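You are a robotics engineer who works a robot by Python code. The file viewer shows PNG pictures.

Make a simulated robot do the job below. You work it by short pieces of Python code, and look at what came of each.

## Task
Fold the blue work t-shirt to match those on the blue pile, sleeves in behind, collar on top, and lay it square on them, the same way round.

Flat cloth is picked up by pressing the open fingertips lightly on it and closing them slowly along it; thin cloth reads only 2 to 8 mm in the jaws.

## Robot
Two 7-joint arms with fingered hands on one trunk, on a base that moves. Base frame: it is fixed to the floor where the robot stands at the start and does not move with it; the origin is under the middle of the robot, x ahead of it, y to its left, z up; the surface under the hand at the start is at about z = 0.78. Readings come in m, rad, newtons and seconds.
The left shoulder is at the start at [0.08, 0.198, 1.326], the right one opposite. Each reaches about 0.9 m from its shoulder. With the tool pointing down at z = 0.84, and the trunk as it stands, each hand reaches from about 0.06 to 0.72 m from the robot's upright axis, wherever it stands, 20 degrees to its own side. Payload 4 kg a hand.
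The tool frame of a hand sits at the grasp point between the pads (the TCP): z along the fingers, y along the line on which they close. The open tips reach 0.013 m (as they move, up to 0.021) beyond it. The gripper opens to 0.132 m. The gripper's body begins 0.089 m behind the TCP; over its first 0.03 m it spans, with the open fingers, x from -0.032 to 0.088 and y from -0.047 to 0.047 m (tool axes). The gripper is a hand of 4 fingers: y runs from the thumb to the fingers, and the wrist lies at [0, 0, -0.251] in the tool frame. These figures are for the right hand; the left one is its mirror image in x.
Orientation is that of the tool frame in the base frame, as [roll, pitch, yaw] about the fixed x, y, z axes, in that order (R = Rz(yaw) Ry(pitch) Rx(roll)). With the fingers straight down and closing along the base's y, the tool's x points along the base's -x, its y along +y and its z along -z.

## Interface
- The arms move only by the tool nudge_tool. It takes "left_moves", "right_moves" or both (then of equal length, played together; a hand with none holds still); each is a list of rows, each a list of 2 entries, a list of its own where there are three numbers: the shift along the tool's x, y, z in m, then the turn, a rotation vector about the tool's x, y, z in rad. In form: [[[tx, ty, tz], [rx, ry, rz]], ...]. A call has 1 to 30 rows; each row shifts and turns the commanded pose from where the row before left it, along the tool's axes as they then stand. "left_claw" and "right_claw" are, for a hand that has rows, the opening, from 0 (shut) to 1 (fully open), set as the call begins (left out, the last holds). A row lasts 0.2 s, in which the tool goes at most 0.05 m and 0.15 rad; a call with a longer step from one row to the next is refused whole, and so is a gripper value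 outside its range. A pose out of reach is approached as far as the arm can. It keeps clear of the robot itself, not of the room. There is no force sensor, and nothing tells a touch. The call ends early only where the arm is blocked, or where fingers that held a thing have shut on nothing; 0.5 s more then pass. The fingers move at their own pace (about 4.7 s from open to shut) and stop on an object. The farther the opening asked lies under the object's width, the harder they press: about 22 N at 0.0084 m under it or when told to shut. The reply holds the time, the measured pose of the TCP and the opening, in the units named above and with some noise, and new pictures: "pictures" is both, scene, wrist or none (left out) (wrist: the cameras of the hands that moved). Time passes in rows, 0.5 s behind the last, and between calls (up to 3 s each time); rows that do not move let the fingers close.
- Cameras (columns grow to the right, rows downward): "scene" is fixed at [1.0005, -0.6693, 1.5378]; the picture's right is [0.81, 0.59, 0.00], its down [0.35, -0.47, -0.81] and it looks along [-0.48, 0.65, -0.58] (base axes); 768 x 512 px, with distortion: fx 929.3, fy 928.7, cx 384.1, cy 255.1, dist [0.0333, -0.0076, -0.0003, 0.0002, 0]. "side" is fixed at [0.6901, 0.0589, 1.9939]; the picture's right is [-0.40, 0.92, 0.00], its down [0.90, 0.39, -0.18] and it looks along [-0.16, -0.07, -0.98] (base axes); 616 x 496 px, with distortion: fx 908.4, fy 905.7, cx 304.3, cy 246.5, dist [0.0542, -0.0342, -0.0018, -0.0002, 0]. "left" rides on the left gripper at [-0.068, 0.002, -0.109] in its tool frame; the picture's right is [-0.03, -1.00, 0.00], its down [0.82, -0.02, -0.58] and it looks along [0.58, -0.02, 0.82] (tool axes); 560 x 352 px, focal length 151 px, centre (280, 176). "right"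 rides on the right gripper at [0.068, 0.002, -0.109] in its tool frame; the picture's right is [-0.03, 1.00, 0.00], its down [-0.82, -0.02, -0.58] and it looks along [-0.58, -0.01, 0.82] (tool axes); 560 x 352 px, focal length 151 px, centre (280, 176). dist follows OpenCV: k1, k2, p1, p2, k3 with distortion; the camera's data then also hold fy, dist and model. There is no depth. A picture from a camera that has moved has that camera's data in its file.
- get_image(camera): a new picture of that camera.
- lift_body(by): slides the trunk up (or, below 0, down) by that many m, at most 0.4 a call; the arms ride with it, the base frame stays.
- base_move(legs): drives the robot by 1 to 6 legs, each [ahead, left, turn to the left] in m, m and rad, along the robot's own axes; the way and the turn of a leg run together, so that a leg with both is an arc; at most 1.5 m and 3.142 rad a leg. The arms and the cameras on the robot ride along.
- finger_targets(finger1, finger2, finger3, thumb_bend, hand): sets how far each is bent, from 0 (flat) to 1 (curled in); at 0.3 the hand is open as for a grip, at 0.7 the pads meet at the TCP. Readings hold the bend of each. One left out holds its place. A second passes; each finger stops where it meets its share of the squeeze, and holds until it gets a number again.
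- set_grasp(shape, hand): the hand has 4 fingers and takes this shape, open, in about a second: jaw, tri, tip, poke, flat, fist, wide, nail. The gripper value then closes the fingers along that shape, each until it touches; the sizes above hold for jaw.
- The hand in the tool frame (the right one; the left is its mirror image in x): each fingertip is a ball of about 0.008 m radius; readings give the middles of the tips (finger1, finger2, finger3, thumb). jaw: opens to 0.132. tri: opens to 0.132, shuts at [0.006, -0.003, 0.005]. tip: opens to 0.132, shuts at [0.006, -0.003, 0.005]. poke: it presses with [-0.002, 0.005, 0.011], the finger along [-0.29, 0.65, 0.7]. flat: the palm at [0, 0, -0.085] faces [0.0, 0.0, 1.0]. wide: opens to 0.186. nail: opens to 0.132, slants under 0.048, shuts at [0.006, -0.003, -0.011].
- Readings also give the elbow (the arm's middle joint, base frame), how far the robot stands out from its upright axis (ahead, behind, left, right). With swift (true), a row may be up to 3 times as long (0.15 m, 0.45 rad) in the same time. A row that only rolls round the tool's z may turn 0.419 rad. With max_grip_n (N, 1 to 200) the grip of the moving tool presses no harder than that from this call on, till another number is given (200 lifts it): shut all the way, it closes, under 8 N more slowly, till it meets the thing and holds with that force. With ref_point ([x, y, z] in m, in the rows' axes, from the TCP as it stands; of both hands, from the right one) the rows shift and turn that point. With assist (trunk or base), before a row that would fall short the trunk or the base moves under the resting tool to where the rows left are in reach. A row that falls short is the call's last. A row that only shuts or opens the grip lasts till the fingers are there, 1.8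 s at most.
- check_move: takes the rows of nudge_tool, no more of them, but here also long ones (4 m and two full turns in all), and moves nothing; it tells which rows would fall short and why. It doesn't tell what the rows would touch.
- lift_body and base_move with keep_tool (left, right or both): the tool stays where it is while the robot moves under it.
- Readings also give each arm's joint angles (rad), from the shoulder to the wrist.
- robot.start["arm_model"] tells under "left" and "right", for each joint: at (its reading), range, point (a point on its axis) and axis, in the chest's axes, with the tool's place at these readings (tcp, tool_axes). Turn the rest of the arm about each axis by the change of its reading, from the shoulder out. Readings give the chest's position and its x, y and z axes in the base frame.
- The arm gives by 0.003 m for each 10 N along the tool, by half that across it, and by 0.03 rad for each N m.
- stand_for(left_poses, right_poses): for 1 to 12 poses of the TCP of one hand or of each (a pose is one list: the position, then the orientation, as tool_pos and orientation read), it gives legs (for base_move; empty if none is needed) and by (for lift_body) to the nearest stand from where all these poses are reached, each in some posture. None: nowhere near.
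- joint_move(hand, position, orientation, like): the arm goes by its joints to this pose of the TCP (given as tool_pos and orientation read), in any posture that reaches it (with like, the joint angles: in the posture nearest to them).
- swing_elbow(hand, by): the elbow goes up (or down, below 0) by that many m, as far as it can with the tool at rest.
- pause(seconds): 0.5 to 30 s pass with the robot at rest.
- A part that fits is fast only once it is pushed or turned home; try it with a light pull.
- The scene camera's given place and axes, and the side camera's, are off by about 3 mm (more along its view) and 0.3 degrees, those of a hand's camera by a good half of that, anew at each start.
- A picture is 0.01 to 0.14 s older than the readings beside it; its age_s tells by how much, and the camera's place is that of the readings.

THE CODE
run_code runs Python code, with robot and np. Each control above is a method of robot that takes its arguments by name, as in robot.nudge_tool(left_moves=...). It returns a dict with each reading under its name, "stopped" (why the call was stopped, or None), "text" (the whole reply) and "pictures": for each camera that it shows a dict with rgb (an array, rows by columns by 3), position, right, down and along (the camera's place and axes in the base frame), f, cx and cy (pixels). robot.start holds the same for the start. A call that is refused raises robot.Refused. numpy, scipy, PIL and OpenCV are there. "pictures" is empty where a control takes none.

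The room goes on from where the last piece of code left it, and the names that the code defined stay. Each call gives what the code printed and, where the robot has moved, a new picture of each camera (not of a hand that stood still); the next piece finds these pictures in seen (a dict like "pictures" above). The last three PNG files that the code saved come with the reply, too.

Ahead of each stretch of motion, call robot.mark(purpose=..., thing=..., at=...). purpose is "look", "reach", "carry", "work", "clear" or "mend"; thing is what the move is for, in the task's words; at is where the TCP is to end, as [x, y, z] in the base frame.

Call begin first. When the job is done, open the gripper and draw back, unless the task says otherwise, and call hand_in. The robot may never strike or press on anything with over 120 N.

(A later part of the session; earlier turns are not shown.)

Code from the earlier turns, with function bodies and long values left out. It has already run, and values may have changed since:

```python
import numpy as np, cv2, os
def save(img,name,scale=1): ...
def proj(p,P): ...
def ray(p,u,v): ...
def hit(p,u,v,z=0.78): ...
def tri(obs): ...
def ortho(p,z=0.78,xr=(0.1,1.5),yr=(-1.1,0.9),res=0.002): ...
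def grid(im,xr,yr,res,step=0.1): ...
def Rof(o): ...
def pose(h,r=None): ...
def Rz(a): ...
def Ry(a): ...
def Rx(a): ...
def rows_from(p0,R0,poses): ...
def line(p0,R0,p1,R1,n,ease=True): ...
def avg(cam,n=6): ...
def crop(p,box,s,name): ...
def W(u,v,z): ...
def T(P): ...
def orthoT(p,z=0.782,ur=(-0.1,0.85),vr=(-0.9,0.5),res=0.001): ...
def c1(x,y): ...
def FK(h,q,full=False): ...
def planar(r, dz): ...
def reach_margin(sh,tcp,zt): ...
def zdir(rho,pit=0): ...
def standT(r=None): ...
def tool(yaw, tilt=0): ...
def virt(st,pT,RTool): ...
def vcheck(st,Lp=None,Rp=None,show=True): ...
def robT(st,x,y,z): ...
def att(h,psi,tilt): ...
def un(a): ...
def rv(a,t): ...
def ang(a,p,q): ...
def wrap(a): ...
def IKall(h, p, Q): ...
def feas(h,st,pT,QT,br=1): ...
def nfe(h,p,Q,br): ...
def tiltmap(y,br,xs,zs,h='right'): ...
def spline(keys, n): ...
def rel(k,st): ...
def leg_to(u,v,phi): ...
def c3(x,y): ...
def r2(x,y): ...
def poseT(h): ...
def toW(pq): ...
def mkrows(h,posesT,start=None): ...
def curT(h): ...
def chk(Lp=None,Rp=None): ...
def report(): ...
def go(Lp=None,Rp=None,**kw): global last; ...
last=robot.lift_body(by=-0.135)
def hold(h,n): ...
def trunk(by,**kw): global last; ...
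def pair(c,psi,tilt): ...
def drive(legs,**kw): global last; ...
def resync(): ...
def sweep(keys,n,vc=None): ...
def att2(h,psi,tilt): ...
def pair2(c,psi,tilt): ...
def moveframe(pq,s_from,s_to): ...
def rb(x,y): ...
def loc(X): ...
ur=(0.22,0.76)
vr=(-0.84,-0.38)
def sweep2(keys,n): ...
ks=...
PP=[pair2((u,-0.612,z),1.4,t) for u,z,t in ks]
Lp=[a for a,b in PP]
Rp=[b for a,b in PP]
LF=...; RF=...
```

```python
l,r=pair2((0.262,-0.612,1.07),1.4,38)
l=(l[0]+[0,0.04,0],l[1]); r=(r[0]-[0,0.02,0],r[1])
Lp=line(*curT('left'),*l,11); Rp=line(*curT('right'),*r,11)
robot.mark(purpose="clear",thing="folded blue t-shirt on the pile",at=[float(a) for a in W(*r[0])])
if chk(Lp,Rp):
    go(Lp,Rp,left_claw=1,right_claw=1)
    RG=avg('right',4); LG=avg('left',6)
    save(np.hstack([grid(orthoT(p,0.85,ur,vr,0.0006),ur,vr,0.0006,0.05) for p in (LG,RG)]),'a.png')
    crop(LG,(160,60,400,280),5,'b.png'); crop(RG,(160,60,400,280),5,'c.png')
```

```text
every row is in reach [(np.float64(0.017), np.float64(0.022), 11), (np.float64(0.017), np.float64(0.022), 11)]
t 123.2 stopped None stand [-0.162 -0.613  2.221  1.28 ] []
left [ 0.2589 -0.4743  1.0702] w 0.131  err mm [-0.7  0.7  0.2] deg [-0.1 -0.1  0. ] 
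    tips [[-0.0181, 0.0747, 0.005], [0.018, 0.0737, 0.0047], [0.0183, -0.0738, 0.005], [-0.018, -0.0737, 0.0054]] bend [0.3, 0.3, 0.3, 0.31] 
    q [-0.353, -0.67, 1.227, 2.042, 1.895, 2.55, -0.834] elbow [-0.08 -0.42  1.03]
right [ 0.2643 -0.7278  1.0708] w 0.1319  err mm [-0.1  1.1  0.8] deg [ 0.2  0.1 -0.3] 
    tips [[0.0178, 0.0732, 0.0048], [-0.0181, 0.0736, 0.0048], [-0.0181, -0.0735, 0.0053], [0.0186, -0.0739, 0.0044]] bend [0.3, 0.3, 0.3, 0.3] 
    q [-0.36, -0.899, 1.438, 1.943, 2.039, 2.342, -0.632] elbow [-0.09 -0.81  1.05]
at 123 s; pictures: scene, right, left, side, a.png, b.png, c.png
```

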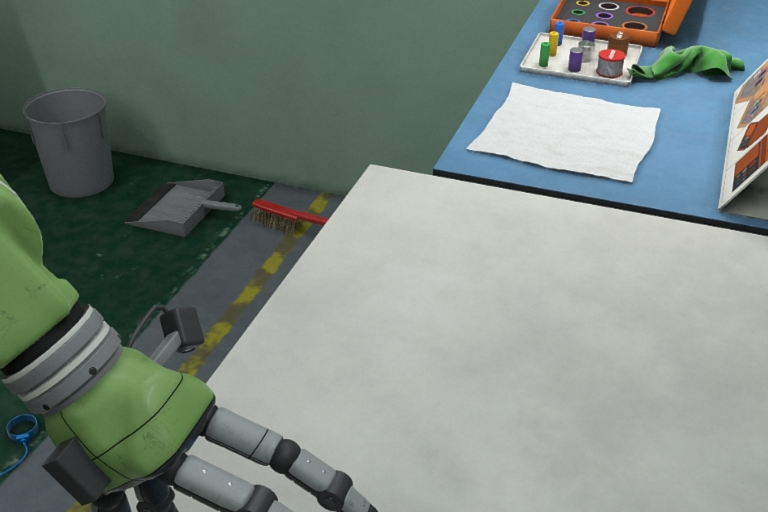

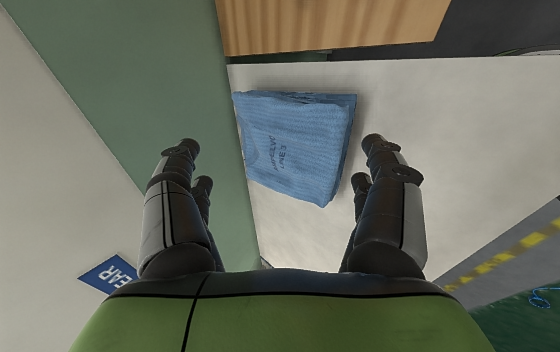

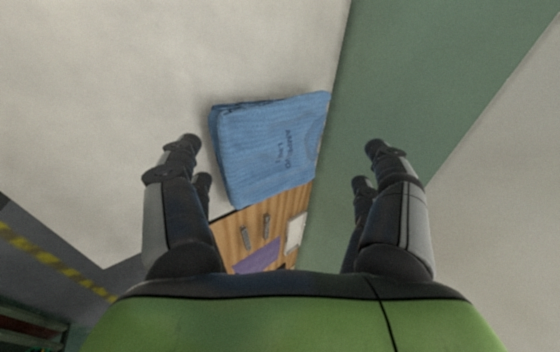

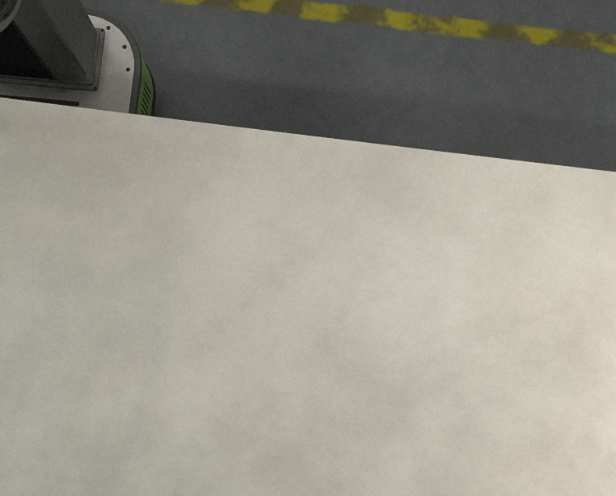

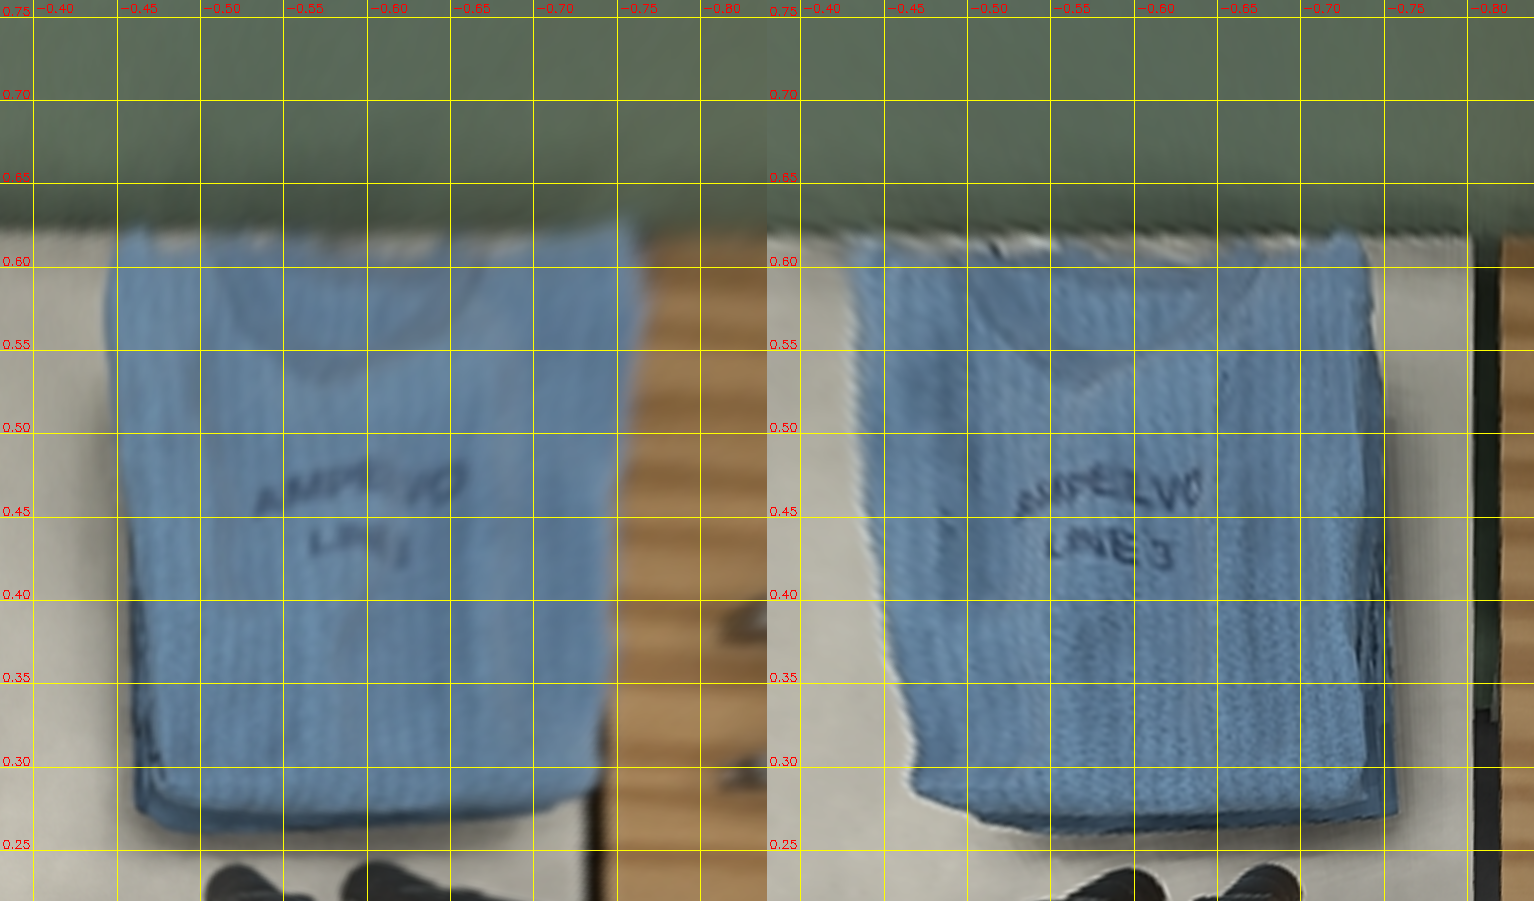

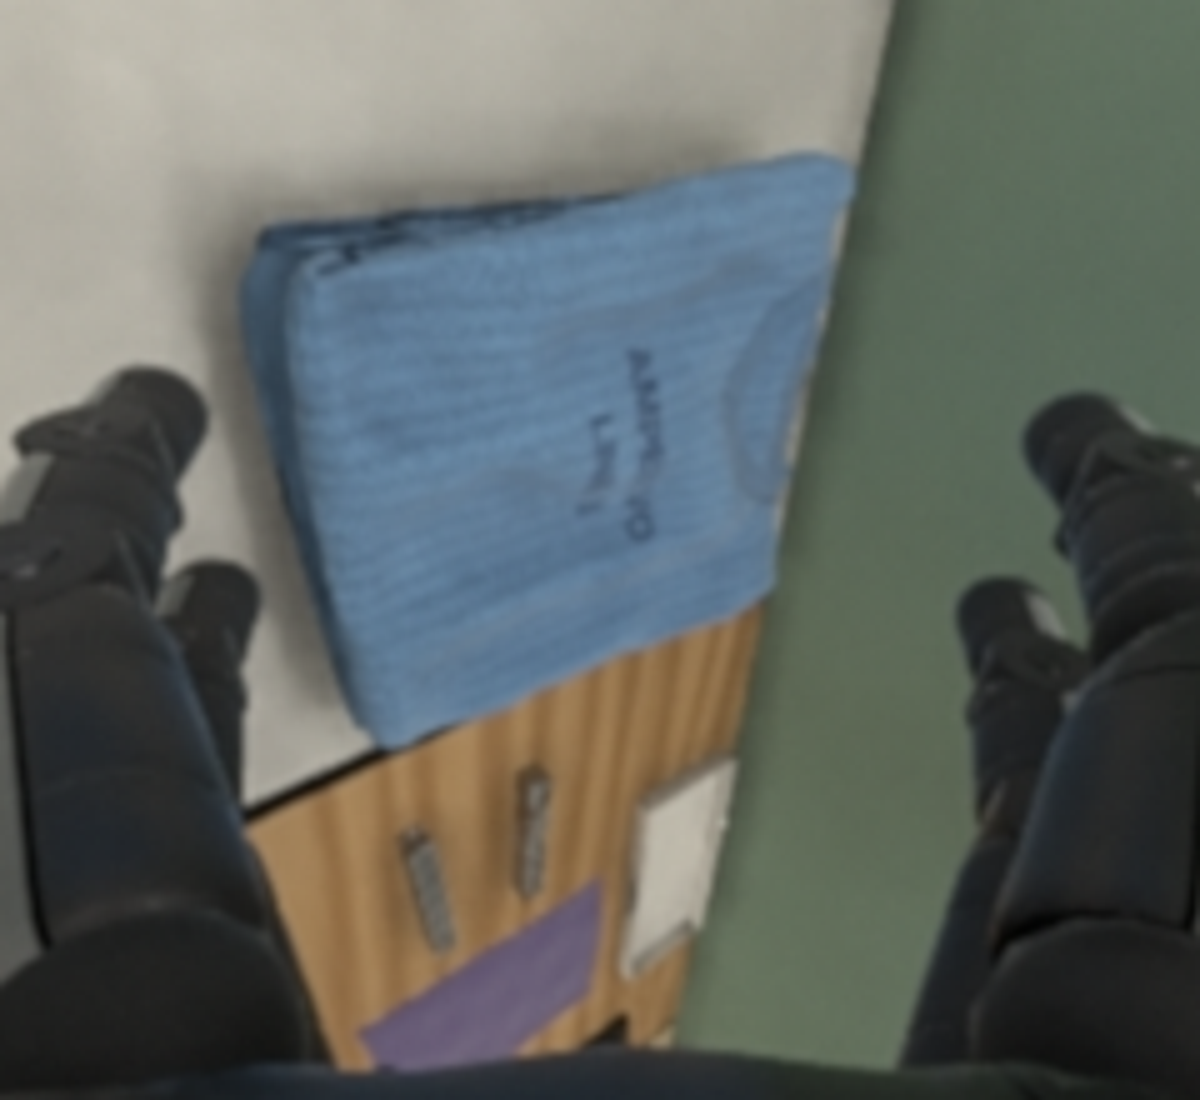

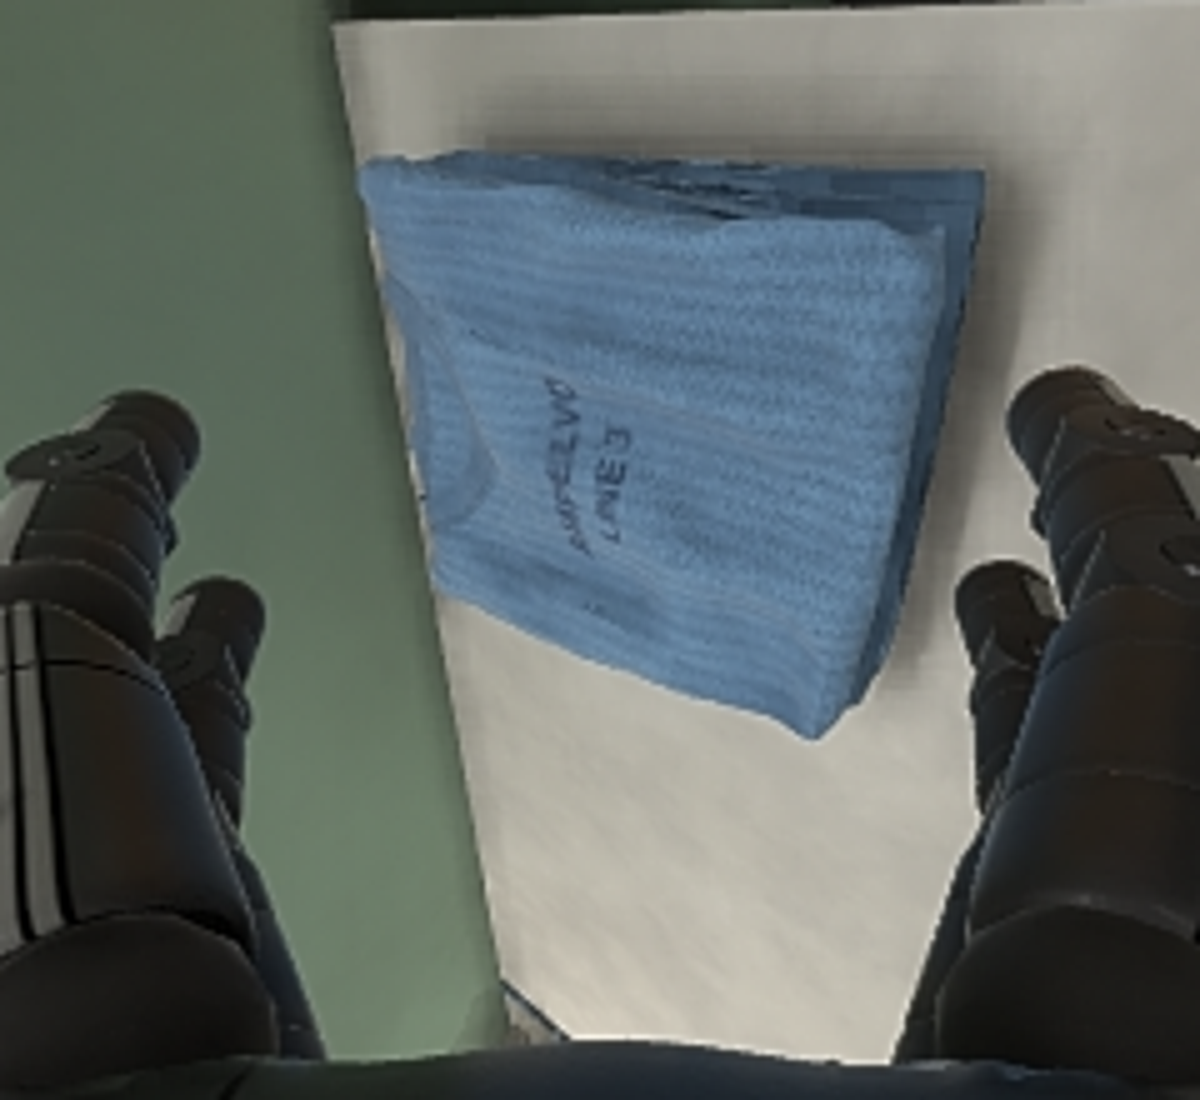

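```python
def g5(x,y): return (160+(x+0.5)/5-0.5,60+(y+0.5)/5-0.5)
for n,a,b in [('far left',(852,178),(440,592)),('far right',(772,585),(364,175)),('near left',(318,265),(815,738)),('near right',(392,745),(935,235)),('A',(640,357),(580,545)),('O',(640,528),(560,388)),('neck scoop',(728,400),(498,470))]:
    X,e=tri([(LG,*g5(*a)),(RG,*g5(*b))]); print(n,np.round(T(X),3),e)
for n,o in [('far left',[(LG,*g5(852,178)),(LF,*r2(1086,208)),(RG,*g5(440,592))]),('far right',[(RG,*g5(364,175)),(RF,*r2(337,238)),(LG,*g5(772,585))])]:
    X,e=tri(o); print(n,np.round(T(X),3),e)
# outline of the pile's top as measured before, drawn on the present views
out=[(0.273,-0.475,0.833),(0.46,-0.466,0.827),(0.592,-0.461,0.82),(0.625,-0.52,0.82),(0.625,-0.675,0.82),(0.595,-0.738,0.82),(0.28,-0.742,0.833)]
ims=[]
for p in (LG,RG):
    im=cv2.resize(p['rgb'][60:240,180:380],None,fx=4,fy=4,interpolation=cv2.INTER_CUBIC)
    for dz,col in ((0,(255,255,0)),(0.022,(255,0,0))):
        uv=(proj(p,np.array([W(u,v,z+dz) for u,v,z in out]))-[180,60]+0.5)*4
        cv2.polylines(im,[uv.round().astype(np.int32)],True,col,1)
    ims.append(im)
save(np.hstack(ims),'a.png')
```

```text
far left [ 0.583 -0.453  0.872] [array([-0.8, -0. ]), array([-0.6,  0.1])]
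far right [ 0.598 -0.734  0.865] [array([-0.8, -0.1]), array([-1.1,  0.1])]
near left [ 0.287 -0.474  0.855] [array([-1.9,  0.1]), array([-1.2, -0.3])]
near right [ 0.288 -0.736  0.848] [array([-1.4,  0.4]), array([-2.4, -0. ])]
A [ 0.455 -0.536  0.853] [array([-0.4, -0. ]), array([-0.4,  0. ])]
O [ 0.46  -0.641  0.86 ] [array([-0.3, -0. ]), array([-0.4,  0. ])]
neck scoop [ 0.52  -0.571  0.859] [array([-1.2, -0.1]), array([-1.1,  0.2])]
far left [ 0.583 -0.452  0.871] [array([-0.9, -0.4]), array([0.2, 0.6]), array([-0.5,  0.1])]
far right [ 0.598 -0.735  0.864] [array([-1.1, -0.1]), array([-0.1,  0.4]), array([-0.8, -0.2])]
at 123 s; pictures: a.png
```

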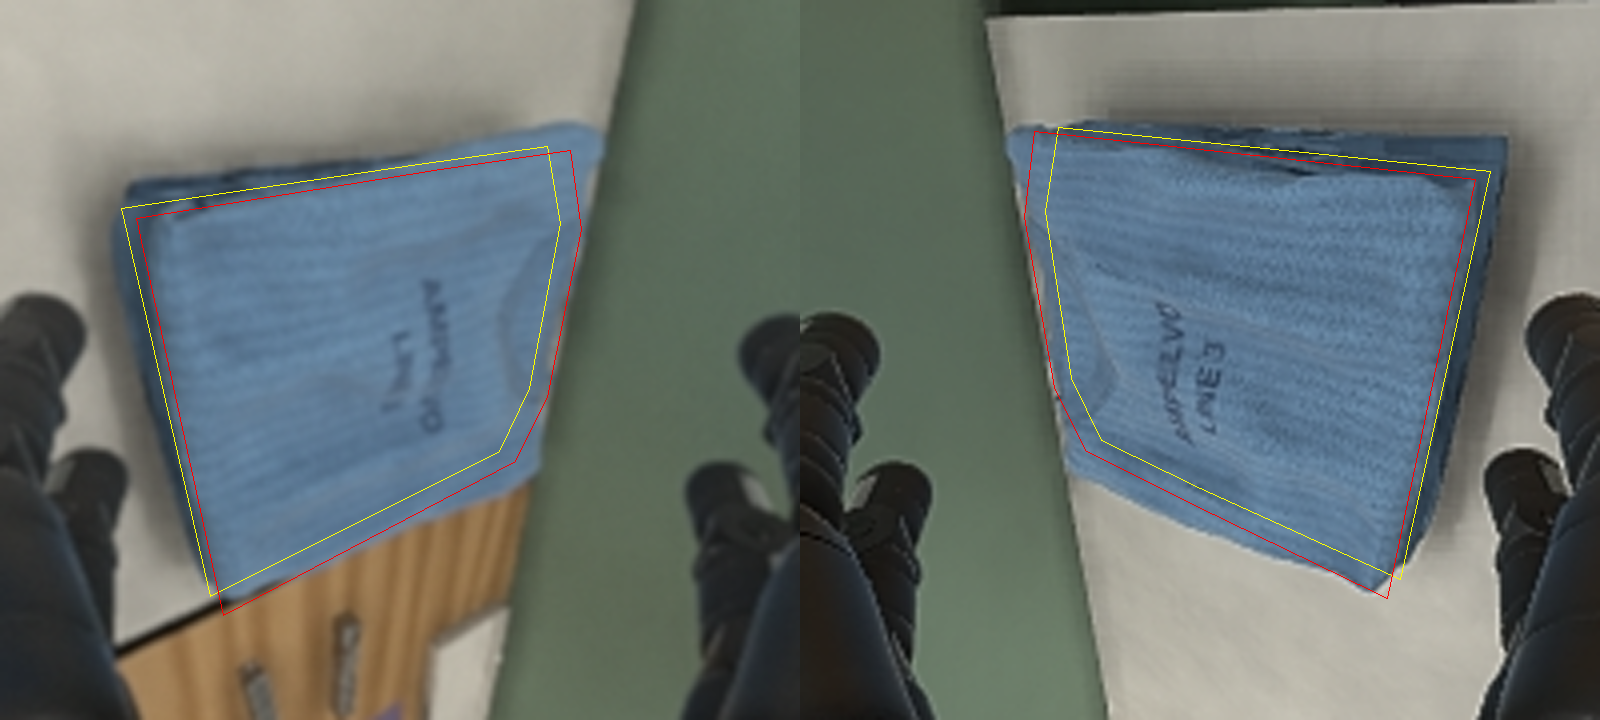

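Request:
hand_in()

```text
Handed in.
```

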